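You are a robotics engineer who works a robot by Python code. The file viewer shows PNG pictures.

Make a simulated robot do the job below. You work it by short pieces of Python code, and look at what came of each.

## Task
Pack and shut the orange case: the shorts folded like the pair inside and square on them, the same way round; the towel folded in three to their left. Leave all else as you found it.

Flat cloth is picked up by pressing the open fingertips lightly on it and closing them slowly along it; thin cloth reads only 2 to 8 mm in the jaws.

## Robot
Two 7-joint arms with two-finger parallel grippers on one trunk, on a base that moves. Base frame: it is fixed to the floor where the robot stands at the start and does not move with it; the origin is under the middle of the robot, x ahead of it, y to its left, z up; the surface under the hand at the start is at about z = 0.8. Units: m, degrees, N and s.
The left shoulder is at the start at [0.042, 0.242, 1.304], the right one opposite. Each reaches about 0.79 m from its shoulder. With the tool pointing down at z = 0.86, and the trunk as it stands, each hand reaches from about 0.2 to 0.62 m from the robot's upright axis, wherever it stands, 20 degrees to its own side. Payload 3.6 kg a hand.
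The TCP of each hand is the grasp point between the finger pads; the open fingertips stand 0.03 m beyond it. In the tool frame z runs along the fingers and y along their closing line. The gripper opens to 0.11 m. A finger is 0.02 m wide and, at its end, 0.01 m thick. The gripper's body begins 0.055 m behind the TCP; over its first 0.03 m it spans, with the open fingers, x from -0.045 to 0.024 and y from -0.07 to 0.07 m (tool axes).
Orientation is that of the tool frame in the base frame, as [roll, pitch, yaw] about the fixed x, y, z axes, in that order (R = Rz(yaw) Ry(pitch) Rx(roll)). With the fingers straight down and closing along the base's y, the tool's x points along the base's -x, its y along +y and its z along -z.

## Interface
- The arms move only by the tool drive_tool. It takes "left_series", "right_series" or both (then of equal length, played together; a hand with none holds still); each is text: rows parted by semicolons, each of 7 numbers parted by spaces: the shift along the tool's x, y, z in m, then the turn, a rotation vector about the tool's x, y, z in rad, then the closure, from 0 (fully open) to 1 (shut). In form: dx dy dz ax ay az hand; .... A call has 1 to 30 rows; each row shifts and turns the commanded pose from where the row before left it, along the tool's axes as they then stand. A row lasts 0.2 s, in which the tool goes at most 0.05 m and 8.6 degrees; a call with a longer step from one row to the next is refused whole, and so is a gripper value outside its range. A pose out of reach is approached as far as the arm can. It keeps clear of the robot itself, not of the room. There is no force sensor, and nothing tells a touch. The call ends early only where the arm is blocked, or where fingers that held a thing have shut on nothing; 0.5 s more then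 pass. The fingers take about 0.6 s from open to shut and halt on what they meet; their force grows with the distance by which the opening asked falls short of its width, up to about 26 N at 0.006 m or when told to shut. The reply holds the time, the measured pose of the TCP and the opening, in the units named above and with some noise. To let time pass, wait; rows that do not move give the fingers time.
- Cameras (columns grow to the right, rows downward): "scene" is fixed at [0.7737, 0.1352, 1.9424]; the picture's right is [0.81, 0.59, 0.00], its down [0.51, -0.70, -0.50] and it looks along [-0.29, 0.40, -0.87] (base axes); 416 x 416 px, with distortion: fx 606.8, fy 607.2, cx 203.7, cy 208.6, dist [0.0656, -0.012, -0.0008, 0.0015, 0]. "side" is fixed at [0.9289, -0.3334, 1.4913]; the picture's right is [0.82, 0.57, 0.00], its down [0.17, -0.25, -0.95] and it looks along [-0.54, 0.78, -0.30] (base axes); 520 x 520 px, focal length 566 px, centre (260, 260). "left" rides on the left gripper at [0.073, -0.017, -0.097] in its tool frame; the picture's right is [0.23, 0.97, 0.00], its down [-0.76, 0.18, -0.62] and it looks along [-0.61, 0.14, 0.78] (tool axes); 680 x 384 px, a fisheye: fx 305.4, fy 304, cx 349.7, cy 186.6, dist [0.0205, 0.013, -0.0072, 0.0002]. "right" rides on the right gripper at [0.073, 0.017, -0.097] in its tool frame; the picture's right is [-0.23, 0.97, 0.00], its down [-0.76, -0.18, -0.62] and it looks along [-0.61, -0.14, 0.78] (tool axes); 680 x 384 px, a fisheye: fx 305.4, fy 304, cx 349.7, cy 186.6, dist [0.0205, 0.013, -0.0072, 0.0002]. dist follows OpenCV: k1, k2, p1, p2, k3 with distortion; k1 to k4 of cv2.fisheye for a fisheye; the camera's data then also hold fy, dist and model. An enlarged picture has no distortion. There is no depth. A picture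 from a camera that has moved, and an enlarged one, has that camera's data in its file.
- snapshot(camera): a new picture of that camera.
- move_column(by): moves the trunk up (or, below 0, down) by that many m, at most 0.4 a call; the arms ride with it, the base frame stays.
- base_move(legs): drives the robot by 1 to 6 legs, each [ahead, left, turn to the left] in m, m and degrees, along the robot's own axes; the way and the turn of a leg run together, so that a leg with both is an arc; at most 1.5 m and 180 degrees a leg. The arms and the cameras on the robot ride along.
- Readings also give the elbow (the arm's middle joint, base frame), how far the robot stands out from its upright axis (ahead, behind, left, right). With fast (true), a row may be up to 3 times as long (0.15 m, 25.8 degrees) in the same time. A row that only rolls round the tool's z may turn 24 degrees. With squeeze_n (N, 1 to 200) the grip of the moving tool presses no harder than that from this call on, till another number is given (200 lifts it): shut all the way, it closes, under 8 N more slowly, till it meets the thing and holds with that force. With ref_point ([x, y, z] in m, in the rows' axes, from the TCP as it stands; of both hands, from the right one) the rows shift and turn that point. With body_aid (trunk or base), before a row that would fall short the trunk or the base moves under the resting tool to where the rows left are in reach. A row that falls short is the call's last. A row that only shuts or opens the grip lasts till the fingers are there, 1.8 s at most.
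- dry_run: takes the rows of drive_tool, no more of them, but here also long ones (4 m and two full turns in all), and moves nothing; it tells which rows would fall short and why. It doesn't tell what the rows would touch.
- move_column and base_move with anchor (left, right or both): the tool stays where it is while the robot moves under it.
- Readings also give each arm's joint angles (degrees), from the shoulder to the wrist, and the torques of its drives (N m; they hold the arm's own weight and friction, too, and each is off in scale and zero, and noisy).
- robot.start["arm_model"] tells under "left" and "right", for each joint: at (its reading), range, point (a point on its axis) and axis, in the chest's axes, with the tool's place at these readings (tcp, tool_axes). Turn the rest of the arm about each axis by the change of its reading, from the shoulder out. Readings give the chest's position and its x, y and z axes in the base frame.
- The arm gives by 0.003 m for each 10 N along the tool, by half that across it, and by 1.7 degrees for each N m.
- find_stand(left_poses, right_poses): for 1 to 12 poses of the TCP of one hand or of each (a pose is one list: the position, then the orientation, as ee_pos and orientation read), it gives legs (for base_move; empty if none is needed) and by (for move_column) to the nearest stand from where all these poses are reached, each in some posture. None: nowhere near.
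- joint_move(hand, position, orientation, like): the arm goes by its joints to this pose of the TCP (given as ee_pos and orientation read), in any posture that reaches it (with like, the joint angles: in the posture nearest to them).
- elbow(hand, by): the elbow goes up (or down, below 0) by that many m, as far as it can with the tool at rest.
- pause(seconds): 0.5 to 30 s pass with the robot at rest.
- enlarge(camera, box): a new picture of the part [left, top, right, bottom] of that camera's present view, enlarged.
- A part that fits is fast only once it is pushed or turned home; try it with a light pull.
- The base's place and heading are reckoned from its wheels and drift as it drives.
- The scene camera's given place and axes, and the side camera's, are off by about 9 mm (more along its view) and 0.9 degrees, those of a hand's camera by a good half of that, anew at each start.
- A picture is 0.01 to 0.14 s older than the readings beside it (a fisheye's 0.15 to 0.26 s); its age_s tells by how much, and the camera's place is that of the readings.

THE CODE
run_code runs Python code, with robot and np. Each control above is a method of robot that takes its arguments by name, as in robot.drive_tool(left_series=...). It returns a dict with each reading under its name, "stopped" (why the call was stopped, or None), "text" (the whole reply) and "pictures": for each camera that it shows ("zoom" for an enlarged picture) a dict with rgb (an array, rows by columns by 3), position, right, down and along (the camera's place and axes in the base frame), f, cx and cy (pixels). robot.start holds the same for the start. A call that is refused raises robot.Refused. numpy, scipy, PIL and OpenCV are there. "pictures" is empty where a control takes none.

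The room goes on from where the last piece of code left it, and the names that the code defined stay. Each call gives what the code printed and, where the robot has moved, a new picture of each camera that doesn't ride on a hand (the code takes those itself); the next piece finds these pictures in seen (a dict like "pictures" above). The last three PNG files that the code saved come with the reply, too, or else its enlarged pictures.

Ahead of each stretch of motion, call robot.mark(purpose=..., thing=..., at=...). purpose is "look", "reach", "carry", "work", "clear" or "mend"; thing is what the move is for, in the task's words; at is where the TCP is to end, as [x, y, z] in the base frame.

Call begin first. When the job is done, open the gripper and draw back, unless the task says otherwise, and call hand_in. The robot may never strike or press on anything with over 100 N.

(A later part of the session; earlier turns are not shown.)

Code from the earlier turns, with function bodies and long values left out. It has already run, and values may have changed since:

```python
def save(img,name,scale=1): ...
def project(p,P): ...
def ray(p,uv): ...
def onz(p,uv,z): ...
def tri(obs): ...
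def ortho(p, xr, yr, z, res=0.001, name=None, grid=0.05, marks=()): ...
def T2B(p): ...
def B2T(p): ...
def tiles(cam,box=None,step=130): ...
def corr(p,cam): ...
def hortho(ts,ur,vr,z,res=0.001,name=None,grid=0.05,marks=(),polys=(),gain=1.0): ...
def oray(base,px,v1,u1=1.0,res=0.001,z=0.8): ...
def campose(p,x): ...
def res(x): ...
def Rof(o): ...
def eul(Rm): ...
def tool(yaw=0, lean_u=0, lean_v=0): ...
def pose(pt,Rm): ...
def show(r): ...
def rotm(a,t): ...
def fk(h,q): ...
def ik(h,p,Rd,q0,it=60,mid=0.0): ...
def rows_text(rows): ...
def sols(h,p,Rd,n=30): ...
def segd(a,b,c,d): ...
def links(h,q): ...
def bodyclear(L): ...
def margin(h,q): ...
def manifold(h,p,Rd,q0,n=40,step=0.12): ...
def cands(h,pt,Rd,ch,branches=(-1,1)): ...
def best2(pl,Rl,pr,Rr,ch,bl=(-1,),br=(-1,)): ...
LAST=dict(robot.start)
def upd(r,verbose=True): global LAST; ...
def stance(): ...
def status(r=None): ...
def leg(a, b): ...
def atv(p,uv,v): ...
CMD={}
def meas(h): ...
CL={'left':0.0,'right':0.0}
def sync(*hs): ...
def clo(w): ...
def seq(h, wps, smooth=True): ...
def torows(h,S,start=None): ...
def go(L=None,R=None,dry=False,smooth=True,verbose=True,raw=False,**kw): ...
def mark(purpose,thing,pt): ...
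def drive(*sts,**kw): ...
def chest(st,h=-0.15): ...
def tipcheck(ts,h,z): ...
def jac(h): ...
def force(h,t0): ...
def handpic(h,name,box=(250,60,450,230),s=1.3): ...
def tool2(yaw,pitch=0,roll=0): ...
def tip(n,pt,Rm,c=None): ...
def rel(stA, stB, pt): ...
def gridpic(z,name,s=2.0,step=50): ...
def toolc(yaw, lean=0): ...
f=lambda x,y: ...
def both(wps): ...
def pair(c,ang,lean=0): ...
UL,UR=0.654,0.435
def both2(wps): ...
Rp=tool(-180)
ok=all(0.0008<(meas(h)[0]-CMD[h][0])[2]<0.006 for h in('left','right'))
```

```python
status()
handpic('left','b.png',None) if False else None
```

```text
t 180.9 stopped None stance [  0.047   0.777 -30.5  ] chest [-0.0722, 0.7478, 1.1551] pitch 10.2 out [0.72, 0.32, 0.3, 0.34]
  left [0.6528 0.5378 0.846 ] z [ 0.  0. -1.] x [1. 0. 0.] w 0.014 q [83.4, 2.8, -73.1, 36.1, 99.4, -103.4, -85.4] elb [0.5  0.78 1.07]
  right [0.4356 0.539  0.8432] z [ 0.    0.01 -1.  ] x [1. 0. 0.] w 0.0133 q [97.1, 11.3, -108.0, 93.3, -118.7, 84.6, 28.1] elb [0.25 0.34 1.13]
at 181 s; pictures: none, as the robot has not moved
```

```python
print(CMD, CL)
hortho(tiles('scene',[90,100,330,300],100),(0.30,0.78),(0.33,0.76),0.815,0.0005,'a.png')
z=handpic('left','b.png',(150,0,550,300),1.0)
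z=handpic('right','c.png',(150,0,550,300),1.0)
```

```text
{'left': (array([0.654 , 0.537 , 0.8405]), array([[ 0.97317887,  0.23004974,  0.        ],
       [ 0.23004974, -0.97317887,  0.        ],
       [ 0.        ,  0.        , -1.        ]])), 'right': (array([0.435, 0.537, 0.838]), array([[ 0.97317887,  0.23004974,  0.        ],
       [ 0.23004974, -0.97317887,  0.        ],
       [ 0.        ,  0.        , -1.        ]]))} {'left': 1.0, 'right': 1.0}
at 181 s; pictures: a.png, b.png, c.png
```

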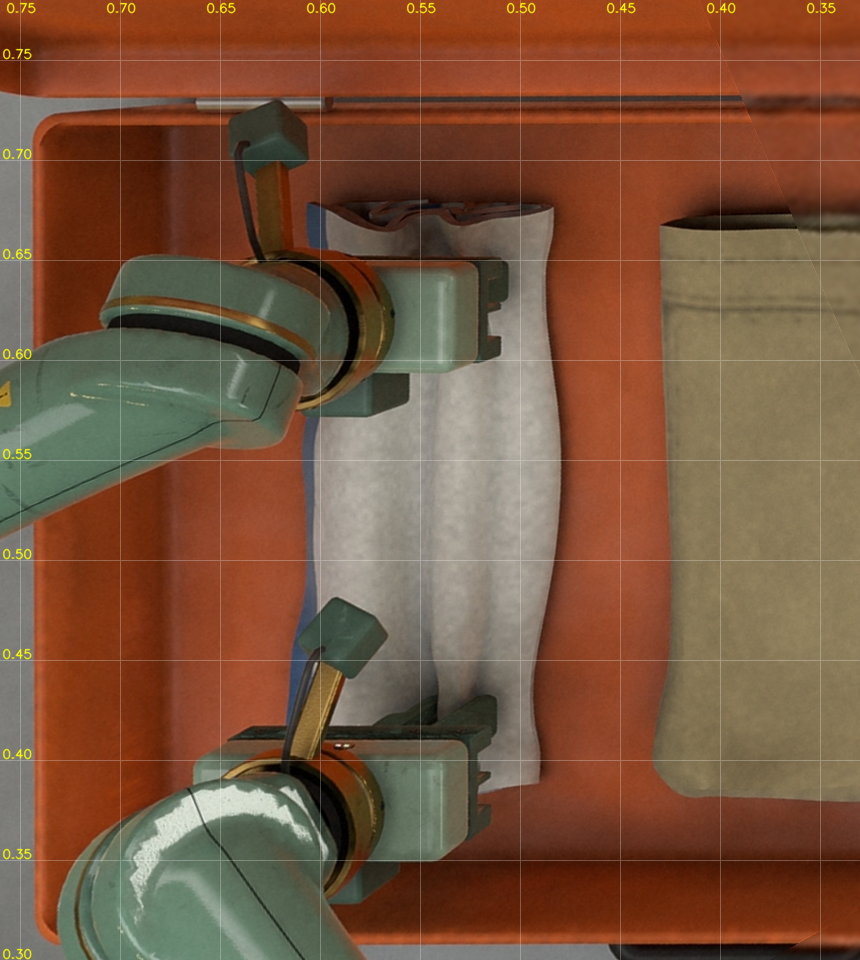

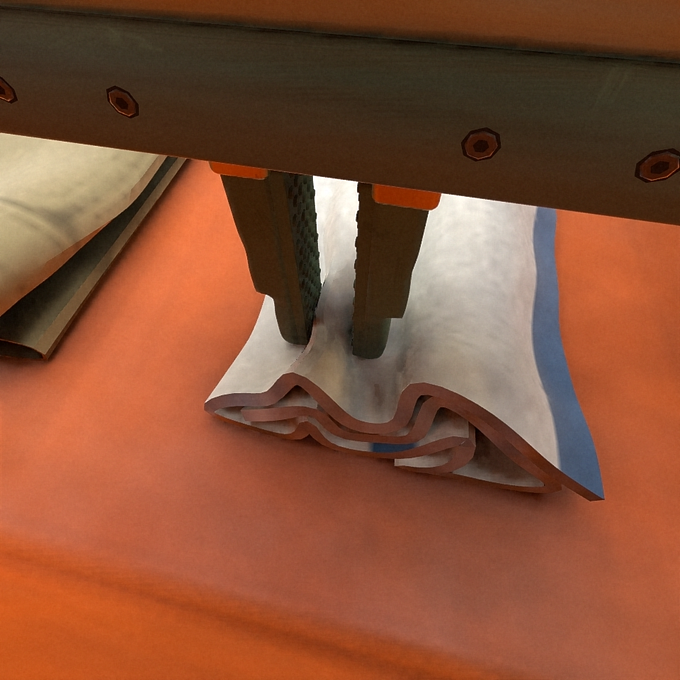

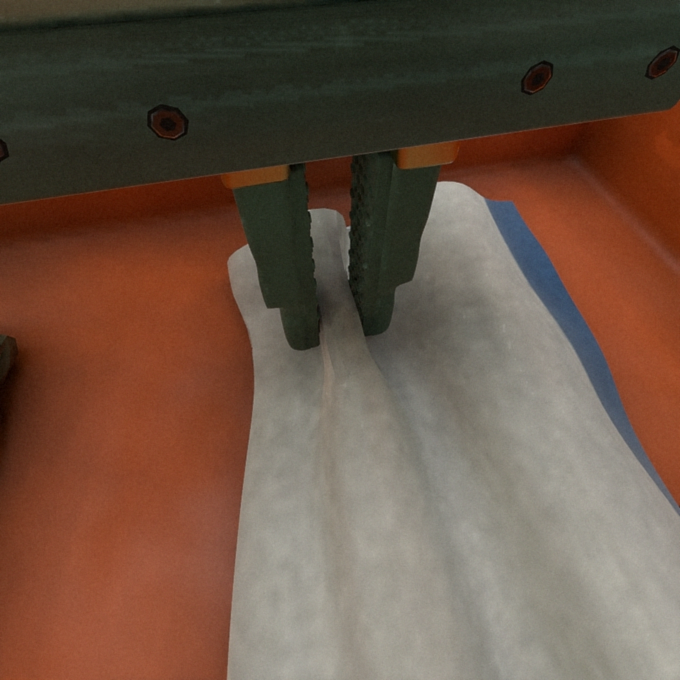

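```python
wps=[(3,0.545,0.85,0,1.0),(4,0.575,0.925,0,1.0),(2,0.59,0.955,0,1.0)]
r=go(dry=True,**both2(wps))
if 'every row' in r['text']:
    mark('mend','towel',(0.654,0.59,0.985))
    r=go(**both2(wps))
    z=handpic('left','b.png',(130,0,530,300),1.0)
    z=handpic('right','c.png',(130,0,530,300),1.0)
    hortho(tiles('scene',[90,100,330,300],100),(0.30,0.78),(0.33,0.76),0.815,0.0005,'a.png')
```

```text
DRY 9 rows, max step {'left': (np.float64(0.02), np.float64(0.0)), 'right': (np.float64(0.02), np.float64(0.0))} every row is in reach
t 183.2 stopped None stance [  0.047   0.777 -30.5  ] chest [-0.0705, 0.7471, 1.1545] pitch 10.3 out [0.7, 0.32, 0.39, 0.31]
  left [0.6538 0.5905 0.9852] z [-0.  0. -1.] x [ 1.  0. -0.] w 0.0134 q [94.7, 19.2, -73.8, 63.3, 122.7, -125.1, -63.2] elb [0.54 0.85 1.13]
  right [0.4353 0.5905 0.9856] z [-0.  0. -1.] x [ 1. -0. -0.] w 0.0129 q [112.1, 6.5, -98.3, 96.5, -108.8, 98.2, 27.9] elb [0.26 0.36 1.21]
  err left [-0.0002  0.0005  0.0002] 0.1 tq [19.95, 1.25, 5.56, 0.14, -0.57, -0.26, 0.0]
  err right [0.0003 0.0005 0.0006] 0.2 tq [14.78, 1.39, 6.24, -0.47, 0.58, 0.2, 0.19]
at 184 s; pictures: scene, side, b.png, c.png, a.png
```

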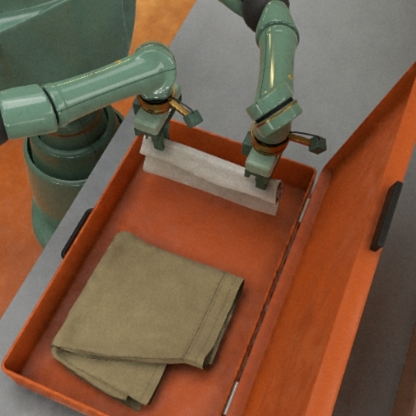

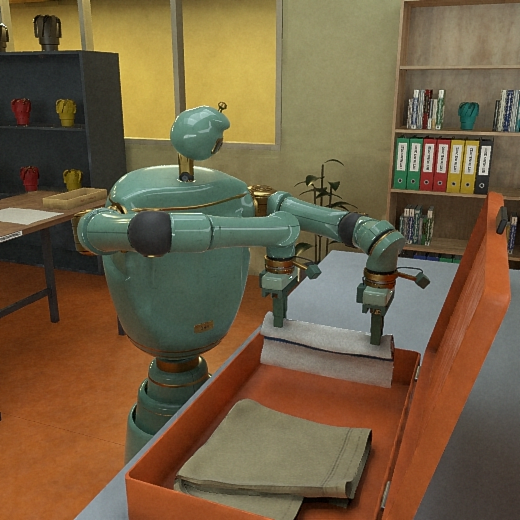

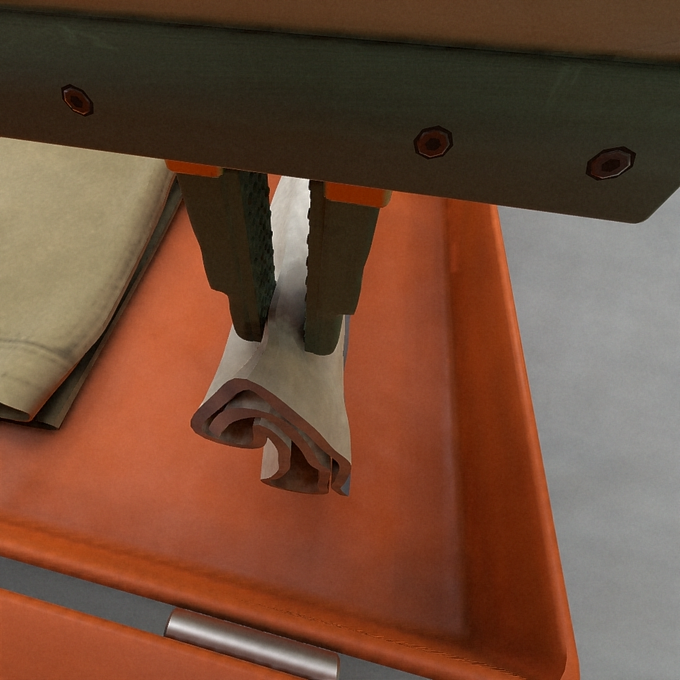

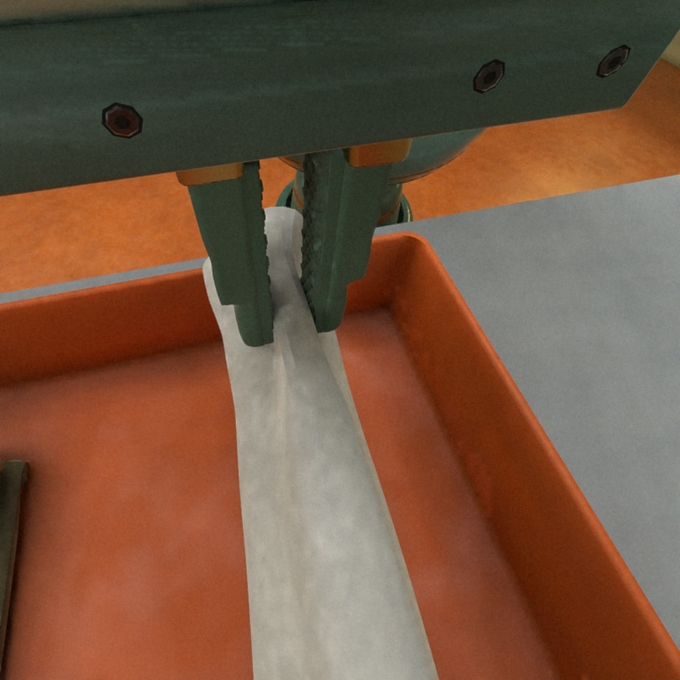

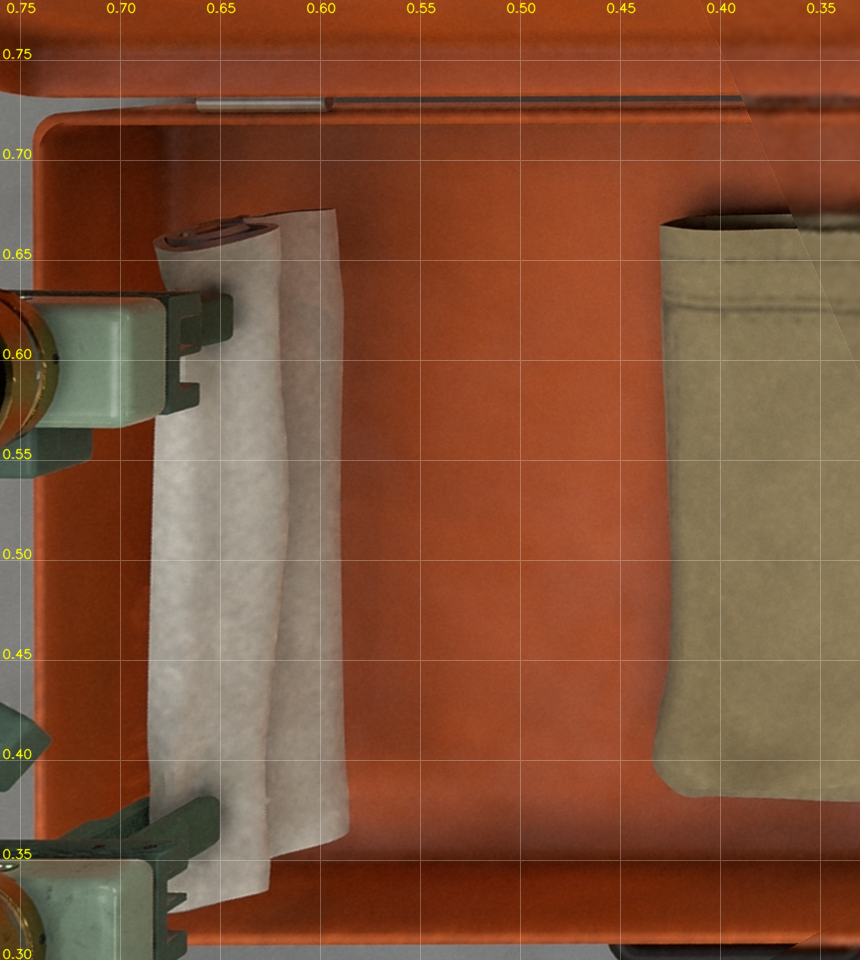

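```python
z=handpic('left','b.png',(300,50,420,170),1.3)
zs=robot.enlarge(camera='side',box=[245,290,415,420])['pictures']['zoom']; save(zs['rgb'],'c.png',1.6)
zc=robot.enlarge(camera='scene',box=[220,150,300,230])['pictures']['zoom']; save(zc['rgb'],'a.png',1.6)
print(zs['rgb'].shape, zc['rgb'].shape, z['rgb'].shape)
```

```text
(520, 520, 3) (416, 416, 3) (680, 680, 3)
at 184 s; pictures: b.png, c.png, a.png
```

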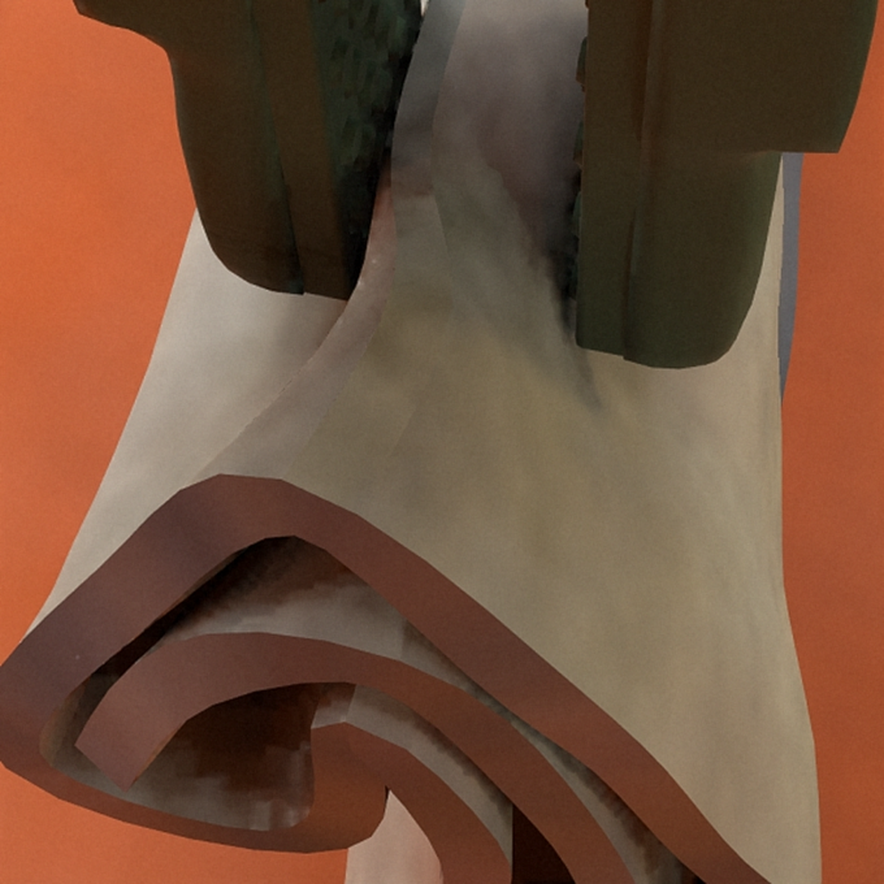

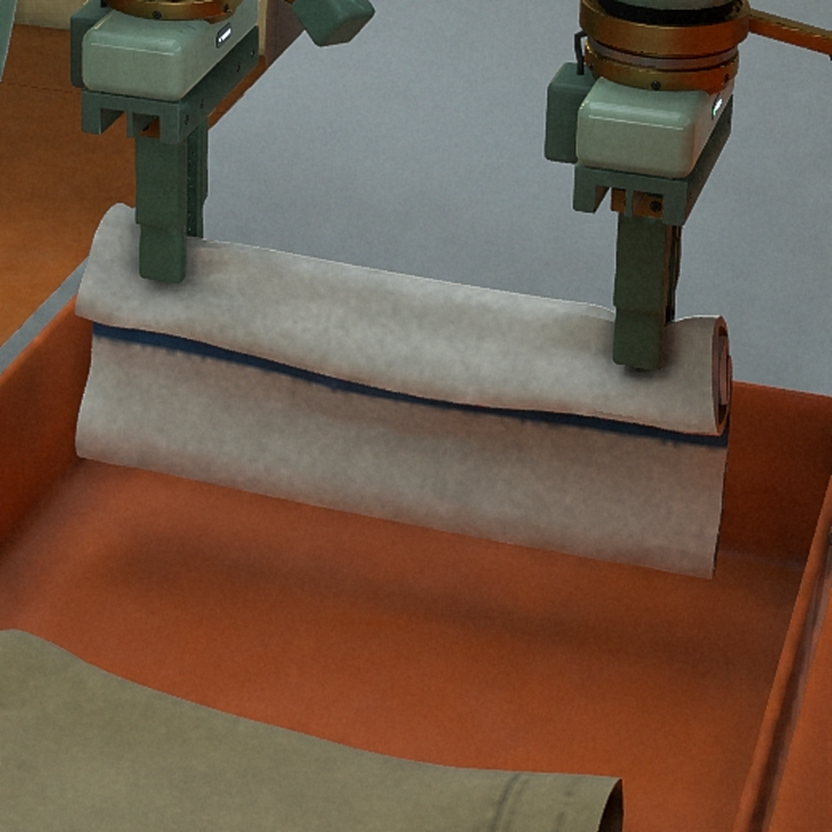

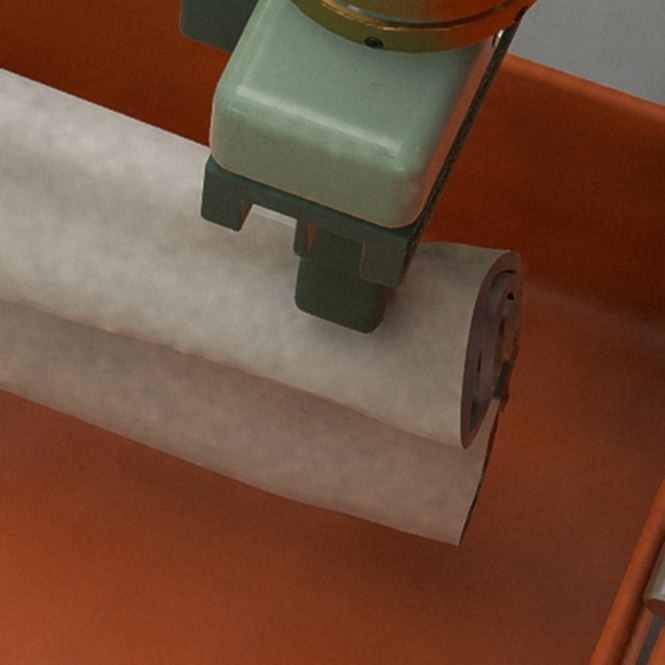

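```python
z=handpic('left','b.png',(280,10,410,140),1.3)
S=corr(zs,'side'); C=corr(zc,'scene')
def px(uv,s=1.6): return (uv[0]/s,uv[1]/s)
for nm,a,b in [('bottom far',(713,577),(459,544)),('short wing far',(718,435),(464,447))]:
    X,e=tri([(S,px(a)),(C,px(b))]); print(nm,B2T(X).round(4),np.round(e,4))
for nm,a in [('bottom near',(77,455)),('bottom mid',(400,518)),('short near',(77,314)),('short mid',(400,395)),('tip L',(638,368)),('tip R',(162,281))]:
    print(nm,atv(S,px(a),0.575).round(3),atv(S,px(a),0.555).round(3))
```

```text
bottom far [0.6805 0.5687 0.8582] [0.0005 0.0005]
short wing far [0.6806 0.5488 0.9372] [0.0006 0.0006]
bottom near [0.377 0.575 0.856] [0.386 0.555 0.867]
bottom mid [0.538 0.575 0.855] [0.543 0.555 0.866]
short near [0.378 0.575 0.93 ] [0.386 0.555 0.94 ]
short mid [0.536 0.575 0.917] [0.541 0.555 0.927]
tip L [0.642 0.575 0.949] [0.645 0.555 0.959]
tip R [0.42  0.575 0.954] [0.428 0.555 0.964]
at 184 s; pictures: b.png
```

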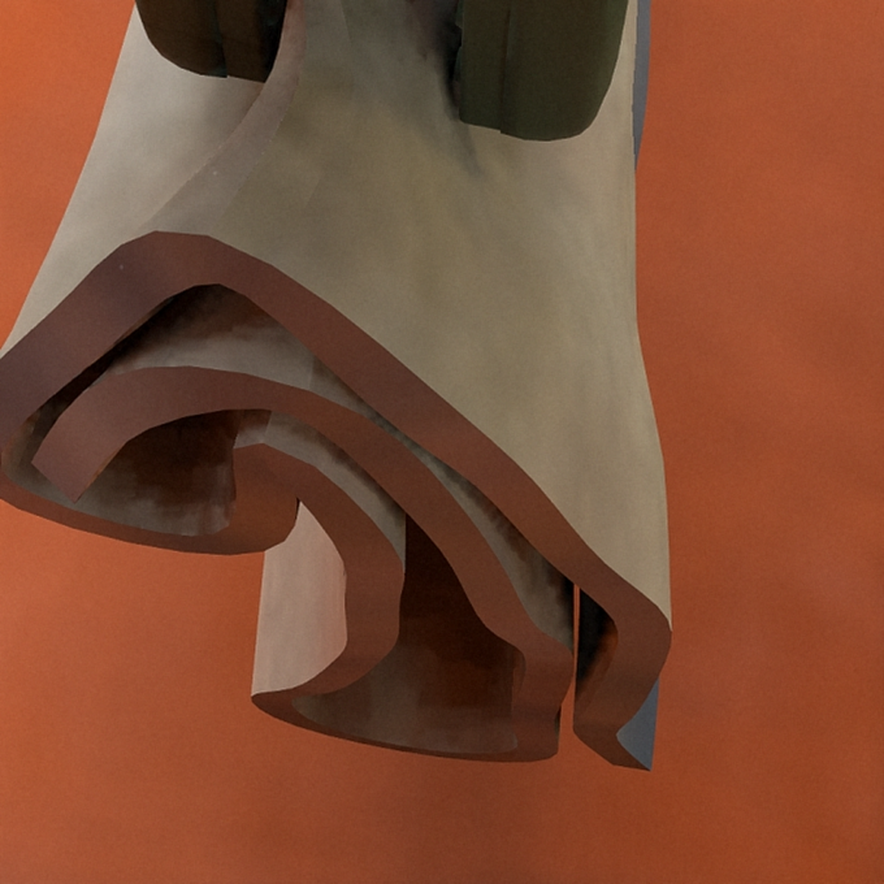

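```python
wps=[(3,0.645,0.935,0,1.0),(2,0.662,0.912,0,1.0),(1,0.658,0.904,0,1.0),(2,0.635,0.897,0,1.0),(2,0.605,0.884,0,1.0),(2,0.575,0.868,0,1.0),(2,0.55,0.854,0,1.0),(2,0.538,0.848,0,1.0)]
r=go(dry=True,**both2(wps+[(3,0.54,0.815,0,1.0),(3,0.515,0.815,0,0.5)]))
if 'every row' in r['text']:
    mark('mend','towel',(0.654,0.538,0.878))
    r=go(**both2(wps))
    z=handpic('left','b.png',(200,0,500,250),1.3)
    zs=robot.enlarge(camera='side',box=[225,310,415,460])['pictures']['zoom']; save(zs['rgb'],'c.png',1.6)
    hortho(tiles('scene',[90,100,330,300],100),(0.30,0.78),(0.33,0.76),0.815,0.0005,'a.png')
```

```text
DRY 22 rows, max step {'left': (np.float64(0.02), np.float64(0.0)), 'right': (np.float64(0.02), np.float64(0.0))} every row is in reach
t 187.7 stopped None stance [  0.047   0.777 -30.5  ] chest [-0.0704, 0.7471, 1.1545] pitch 10.3 out [0.72, 0.32, 0.32, 0.34]
  left [0.6533 0.5391 0.8781] z [-0.  0. -1.] x [ 1.  0. -0.] w 0.0134 q [85.5, 5.5, -71.8, 42.3, 103.0, -109.5, -79.7] elb [0.51 0.79 1.08]
  right [0.4351 0.5387 0.8779] z [-0.  0. -1.] x [ 1.  0. -0.] w 0.0129 q [101.9, 11.9, -107.0, 95.8, -115.3, 87.1, 27.7] elb [0.25 0.34 1.15]
  err left [-0.0007  0.0011  0.0001] 0.1 tq [19.54, 0.19, 3.03, 1.65, -0.48, 0.1, 0.03]
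  err right [ 0.0001  0.0007 -0.0001] 0.3 tq [16.04, 1.43, 5.78, 0.52, 0.22, -0.08, 0.17]
at 188 s; pictures: scene, side, b.png, c.png, a.png
```

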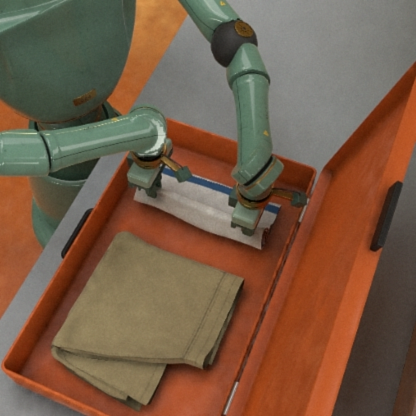

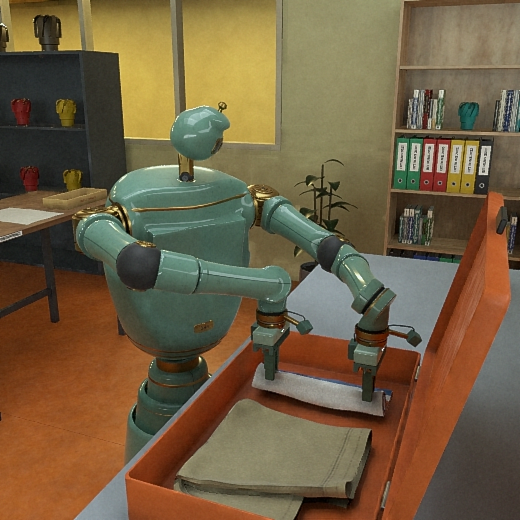

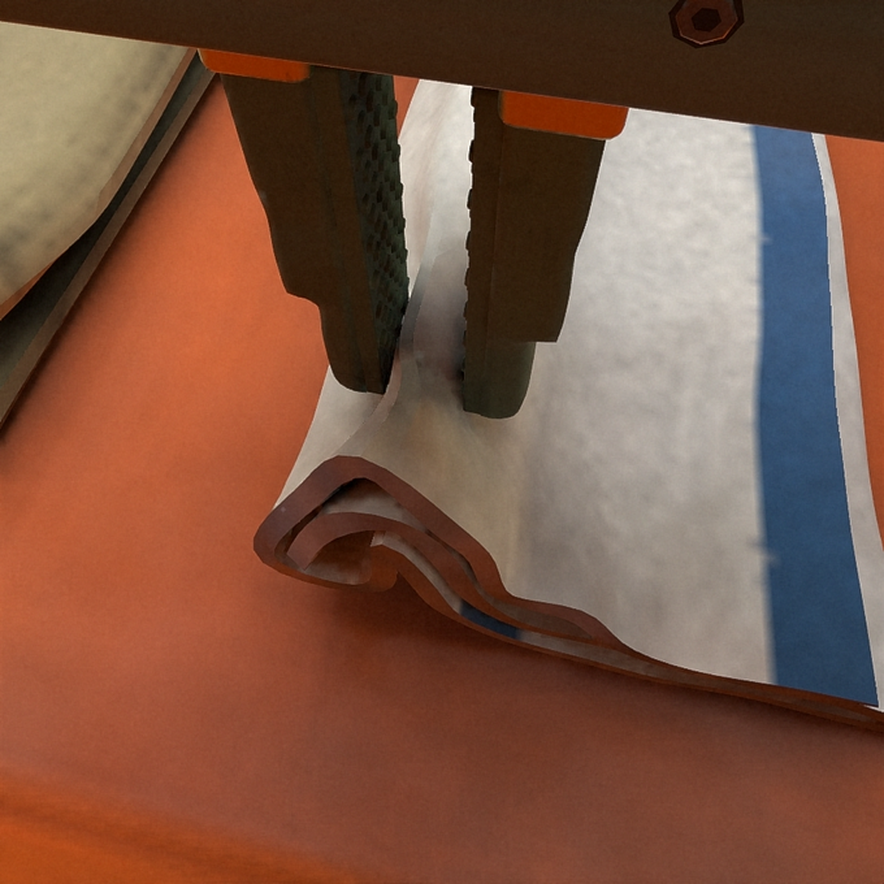

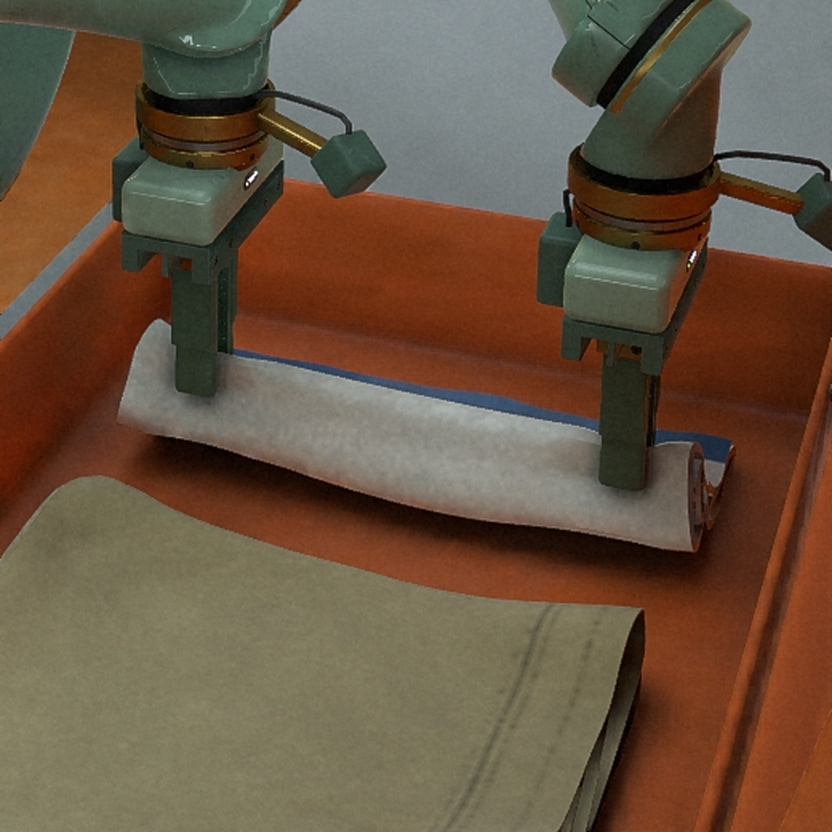

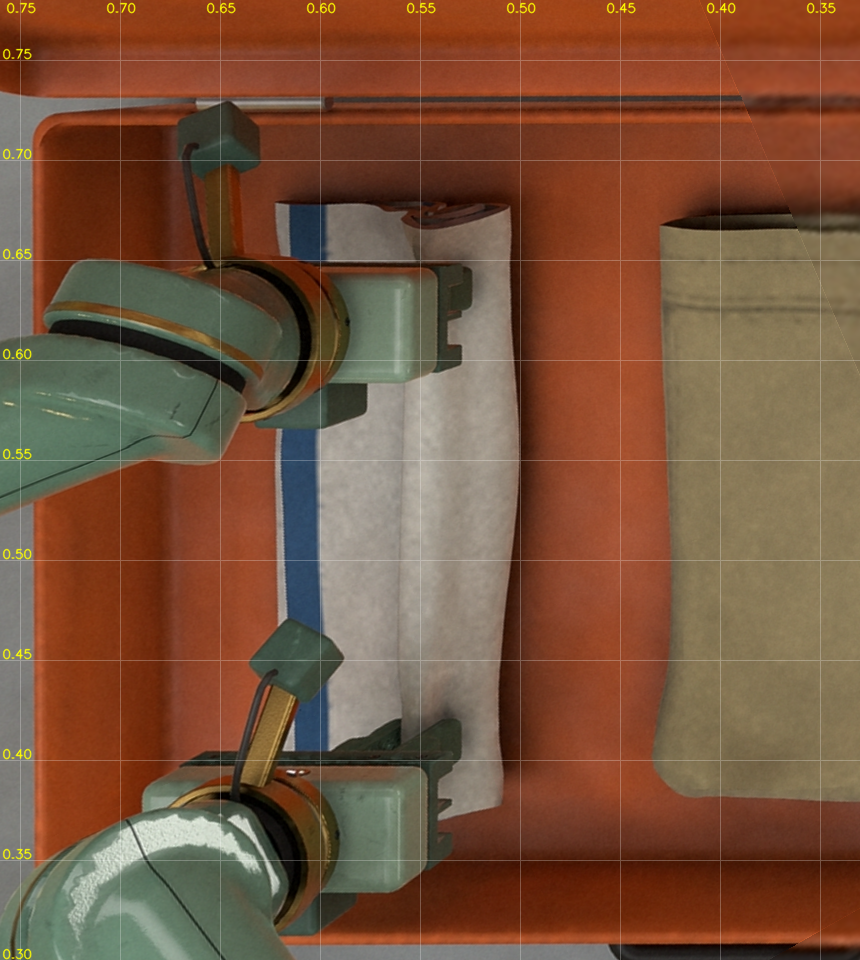

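```python
z=handpic('left','b.png',(170,0,430,200),1.5)
zs=robot.enlarge(camera='side',box=[350,365,410,425])['pictures']['zoom']; save(zs['rgb'],'c.png',1.6)
zs=robot.enlarge(camera='side',box=[240,345,300,405])['pictures']['zoom']; save(zs['rgb'],'a.png',1.6)
```

```text
at 188 s; pictures: b.png, c.png, a.png
```

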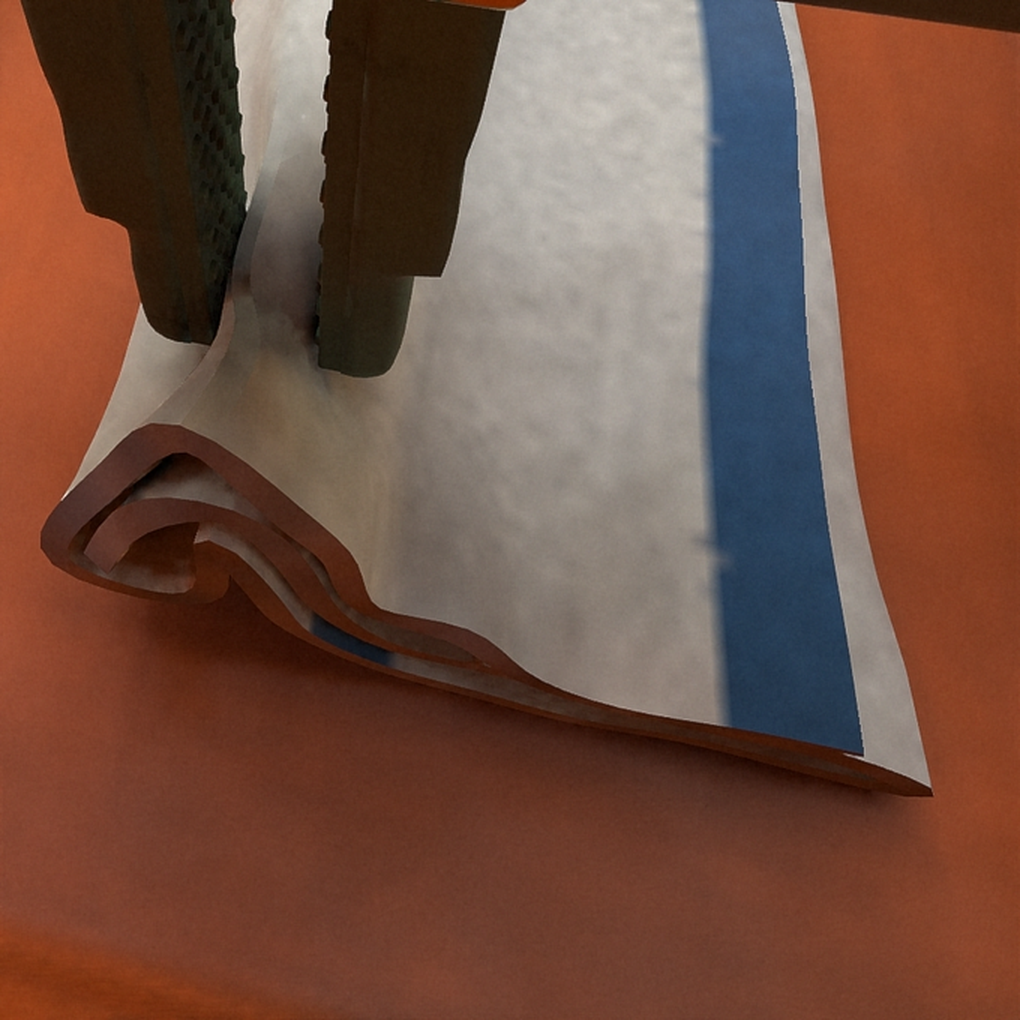

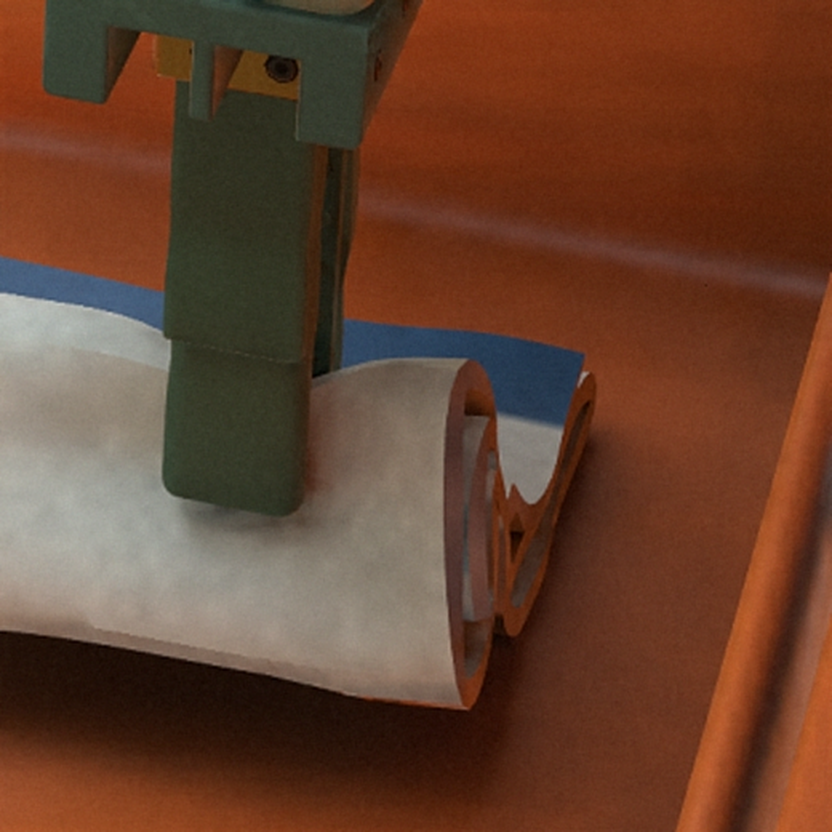

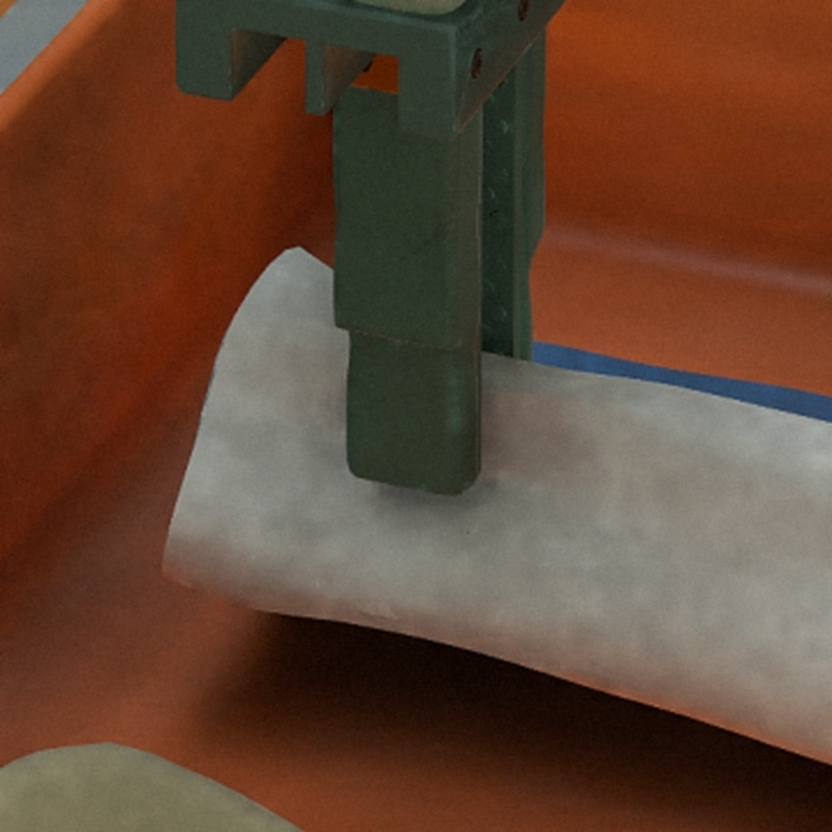

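```python
def both3(wps,dzr=-0.0025):
    return dict(L=[tip(n,(UL,v,z),tool(-180,0,le),c) for n,v,z,le,c in wps],R=[tip(n,(UR,v,z+dzr),tool(-180,0,le),c) for n,v,z,le,c in wps])
wps=[(2,0.538,0.830,0,1.0),(2,0.533,0.818,0,1.0),(1,0.532,0.8135,0,clo(0.010)),(1,0.531,0.8135,0,clo(0.016)),(6,0.510,0.8135,0,clo(0.058)),(1,0.510,0.8135,0,clo(0.058))]
r=go(dry=True,**both3(wps))
if 'every row' in r['text']:
    mark('mend','towel',(0.654,0.51,0.8435))
    r=go(**both3(wps))
    z=handpic('left','b.png',(130,0,480,250),1.4)
    z=handpic('right','c.png',(180,0,530,300),1.2)
    hortho(tiles('scene',[90,100,330,300],100),(0.30,0.78),(0.33,0.76),0.815,0.0005,'a.png')
```

```text
DRY 13 rows, max step {'left': (np.float64(0.009), np.float64(0.0)), 'right': (np.float64(0.01), np.float64(0.0))} left hand would fall short: row 12 (row 12: the arm is stretched; short by 0.003 m and 0.0 degrees; the last pose is in reach with the trunk moved by -0.1 m; with body_aid the robot looks for a place from which the rows are in reach)
at 188 s; pictures: scene, side
```

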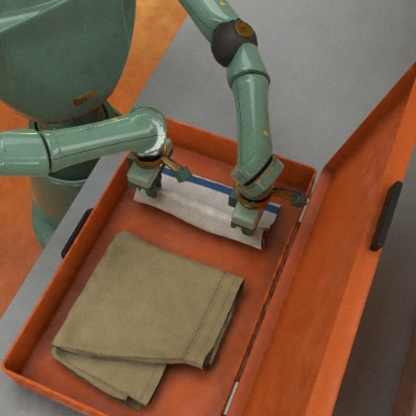

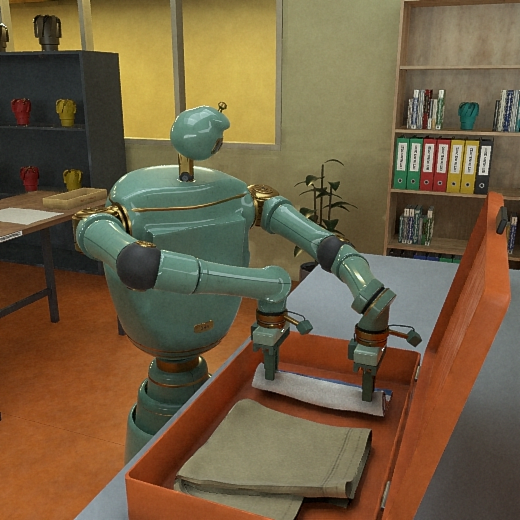

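```python
def both3(wps,dzr=-0.0025):
    return dict(L=[tip(n,(UL,v,z),tool(-180,lu,0),c) for n,v,z,lu,c in wps],R=[tip(n,(UR,v,z+dzr),tool(-180,0,0),c) for n,v,z,lu,c in wps])
wps=[(2,0.538,0.830,2,1.0),(2,0.533,0.818,4,1.0),(1,0.532,0.814,4,clo(0.010)),(1,0.531,0.814,4,clo(0.016)),(6,0.510,0.814,4,clo(0.058)),(1,0.510,0.814,4,clo(0.058))]
r=go(dry=True,**both3(wps))
if 'every row' in r['text']:
    mark('mend','towel',(0.654,0.51,0.8435))
    r=go(**both3(wps))
    z=handpic('left','b.png',(130,0,480,250),1.4)
    z=handpic('right','c.png',(180,0,530,300),1.2)
    hortho(tiles('scene',[90,100,330,300],100),(0.30,0.78),(0.33,0.76),0.815,0.0005,'a.png')
```

```text
DRY 13 rows, max step {'left': (np.float64(0.009), np.float64(1.0)), 'right': (np.float64(0.01), np.float64(0.0))} every row is in reach
t 190.9 stopped None stance [  0.047   0.777 -30.5  ] chest [-0.0713, 0.7476, 1.1543] pitch 10.2 out [0.73, 0.32, 0.3, 0.36]
  left [0.6515 0.5111 0.8463] z [ 0.07  0.01 -1.  ] x [ 1.   -0.    0.07] w 0.0573 q [84.7, -4.0, -73.3, 27.8, 93.8, -99.2, -88.0] elb [0.48 0.75 1.08]
  right [0.4346 0.5117 0.8434] z [ 0.  0. -1.] x [1. 0. 0.] w 0.058 q [98.4, 14.7, -109.3, 93.9, -117.2, 83.1, 25.6] elb [0.24 0.32 1.13]
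  err left [-0.0004  0.0011  0.0024] 0.4 tq [17.33, -1.43, 1.78, 1.5, -0.12, 0.34, 0.02]
  err right [-0.0004  0.0017  0.0019] 0.3 tq [14.45, 1.82, 4.17, 0.49, 0.0, 0.02, 0.3]
at 191 s; pictures: scene, side, b.png, c.png, a.png
```

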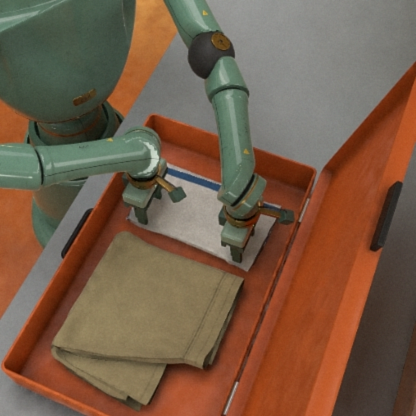

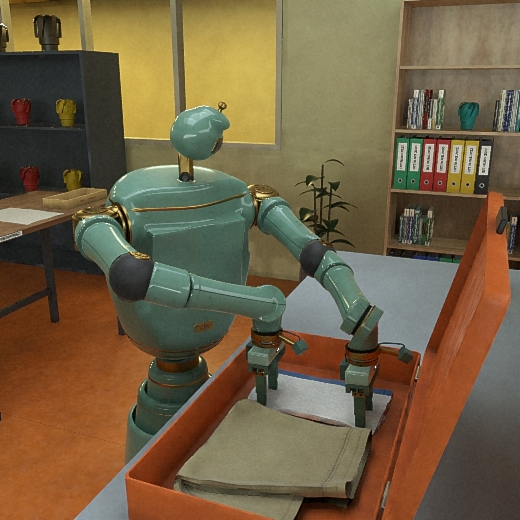

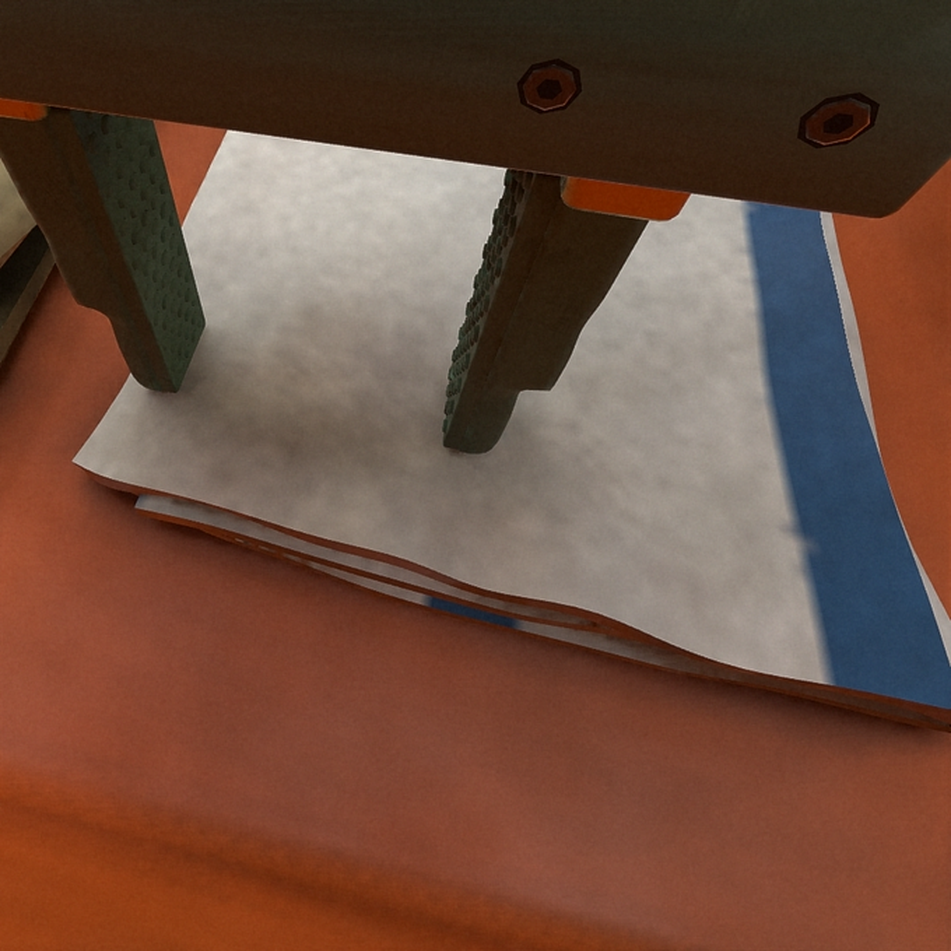

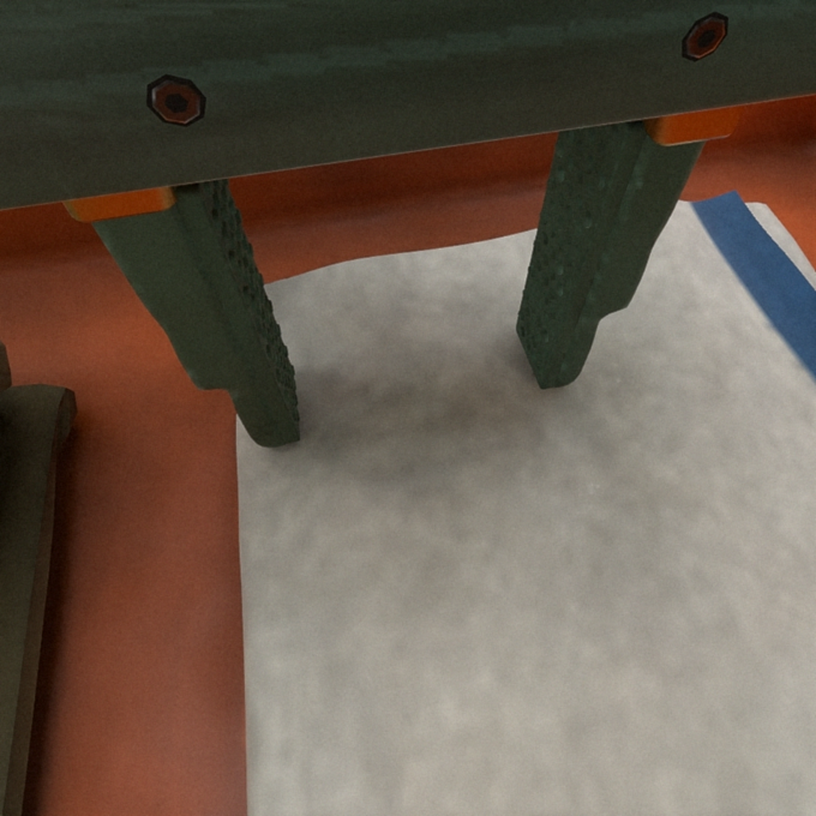

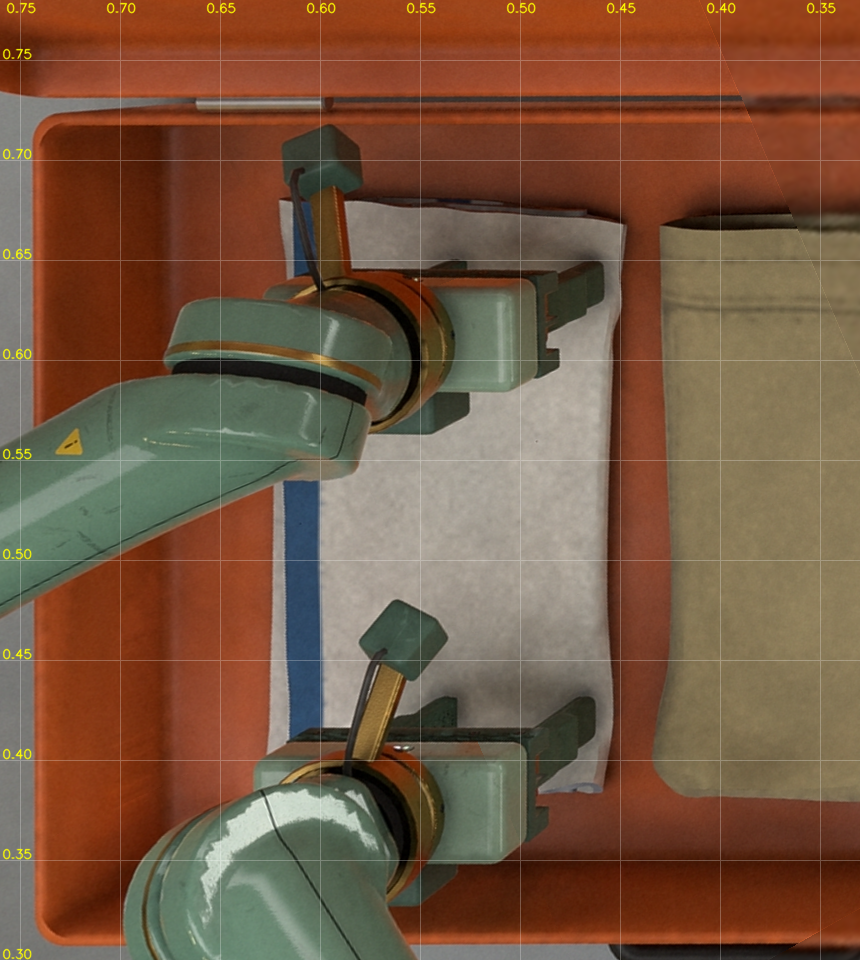

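```python
am=robot.start['arm_model']['left']
print(am)
zs=robot.enlarge(camera='side',box=[465,180,520,250])['pictures']['zoom']; save(zs['rgb'],'c.png',1.6)
zc=robot.enlarge(camera='scene',box=[345,170,415,260])['pictures']['zoom']; save(zc['rgb'],'a.png',1.8)
```

```text
{'at': [-19.16, 87.38, 48.79, 129.33, 163.96, -145.36, 98.81], 'range': [[-66.0, 170.0], [-23.0, 147.0], [-147.0, 147.0], [2.0, 144.0], [-164.0, 164.0], [-164.0, 164.0], [-172.0, 172.0]], 'point': [[0.0195, 0.1734, 0.0003], [0.0195, 0.2414, 0.0003], [0.0181, 0.3349, -0.0037], [0.0402, 0.5541, 0.0013], [0.1187, 0.5214, 0.0471], [0.2522, 0.4026, 0.1273], [0.2552, 0.4022, 0.0724]], 'axis': [[0.0, -1.0, -0.0002], [0.9447, 0.0001, -0.3279], [0.015, -0.999, 0.043], [0.4948, -0.0299, -0.8685], [-0.6816, 0.6066, -0.4093], [-0.8817, 0.1383, 0.4511], [-0.0553, 0.0069, 0.9984]], 'slides': [False, False, False, False, False, False, False], 'tcp': [0.2627, 0.4013, -0.0624], 'tool_axes': [[-0.9985, 0.0025, -0.0554], [0.0029, 1.0, -0.0067], [0.0553, -0.0069, -0.9984]]}
at 191 s; pictures: c.png, a.png
```

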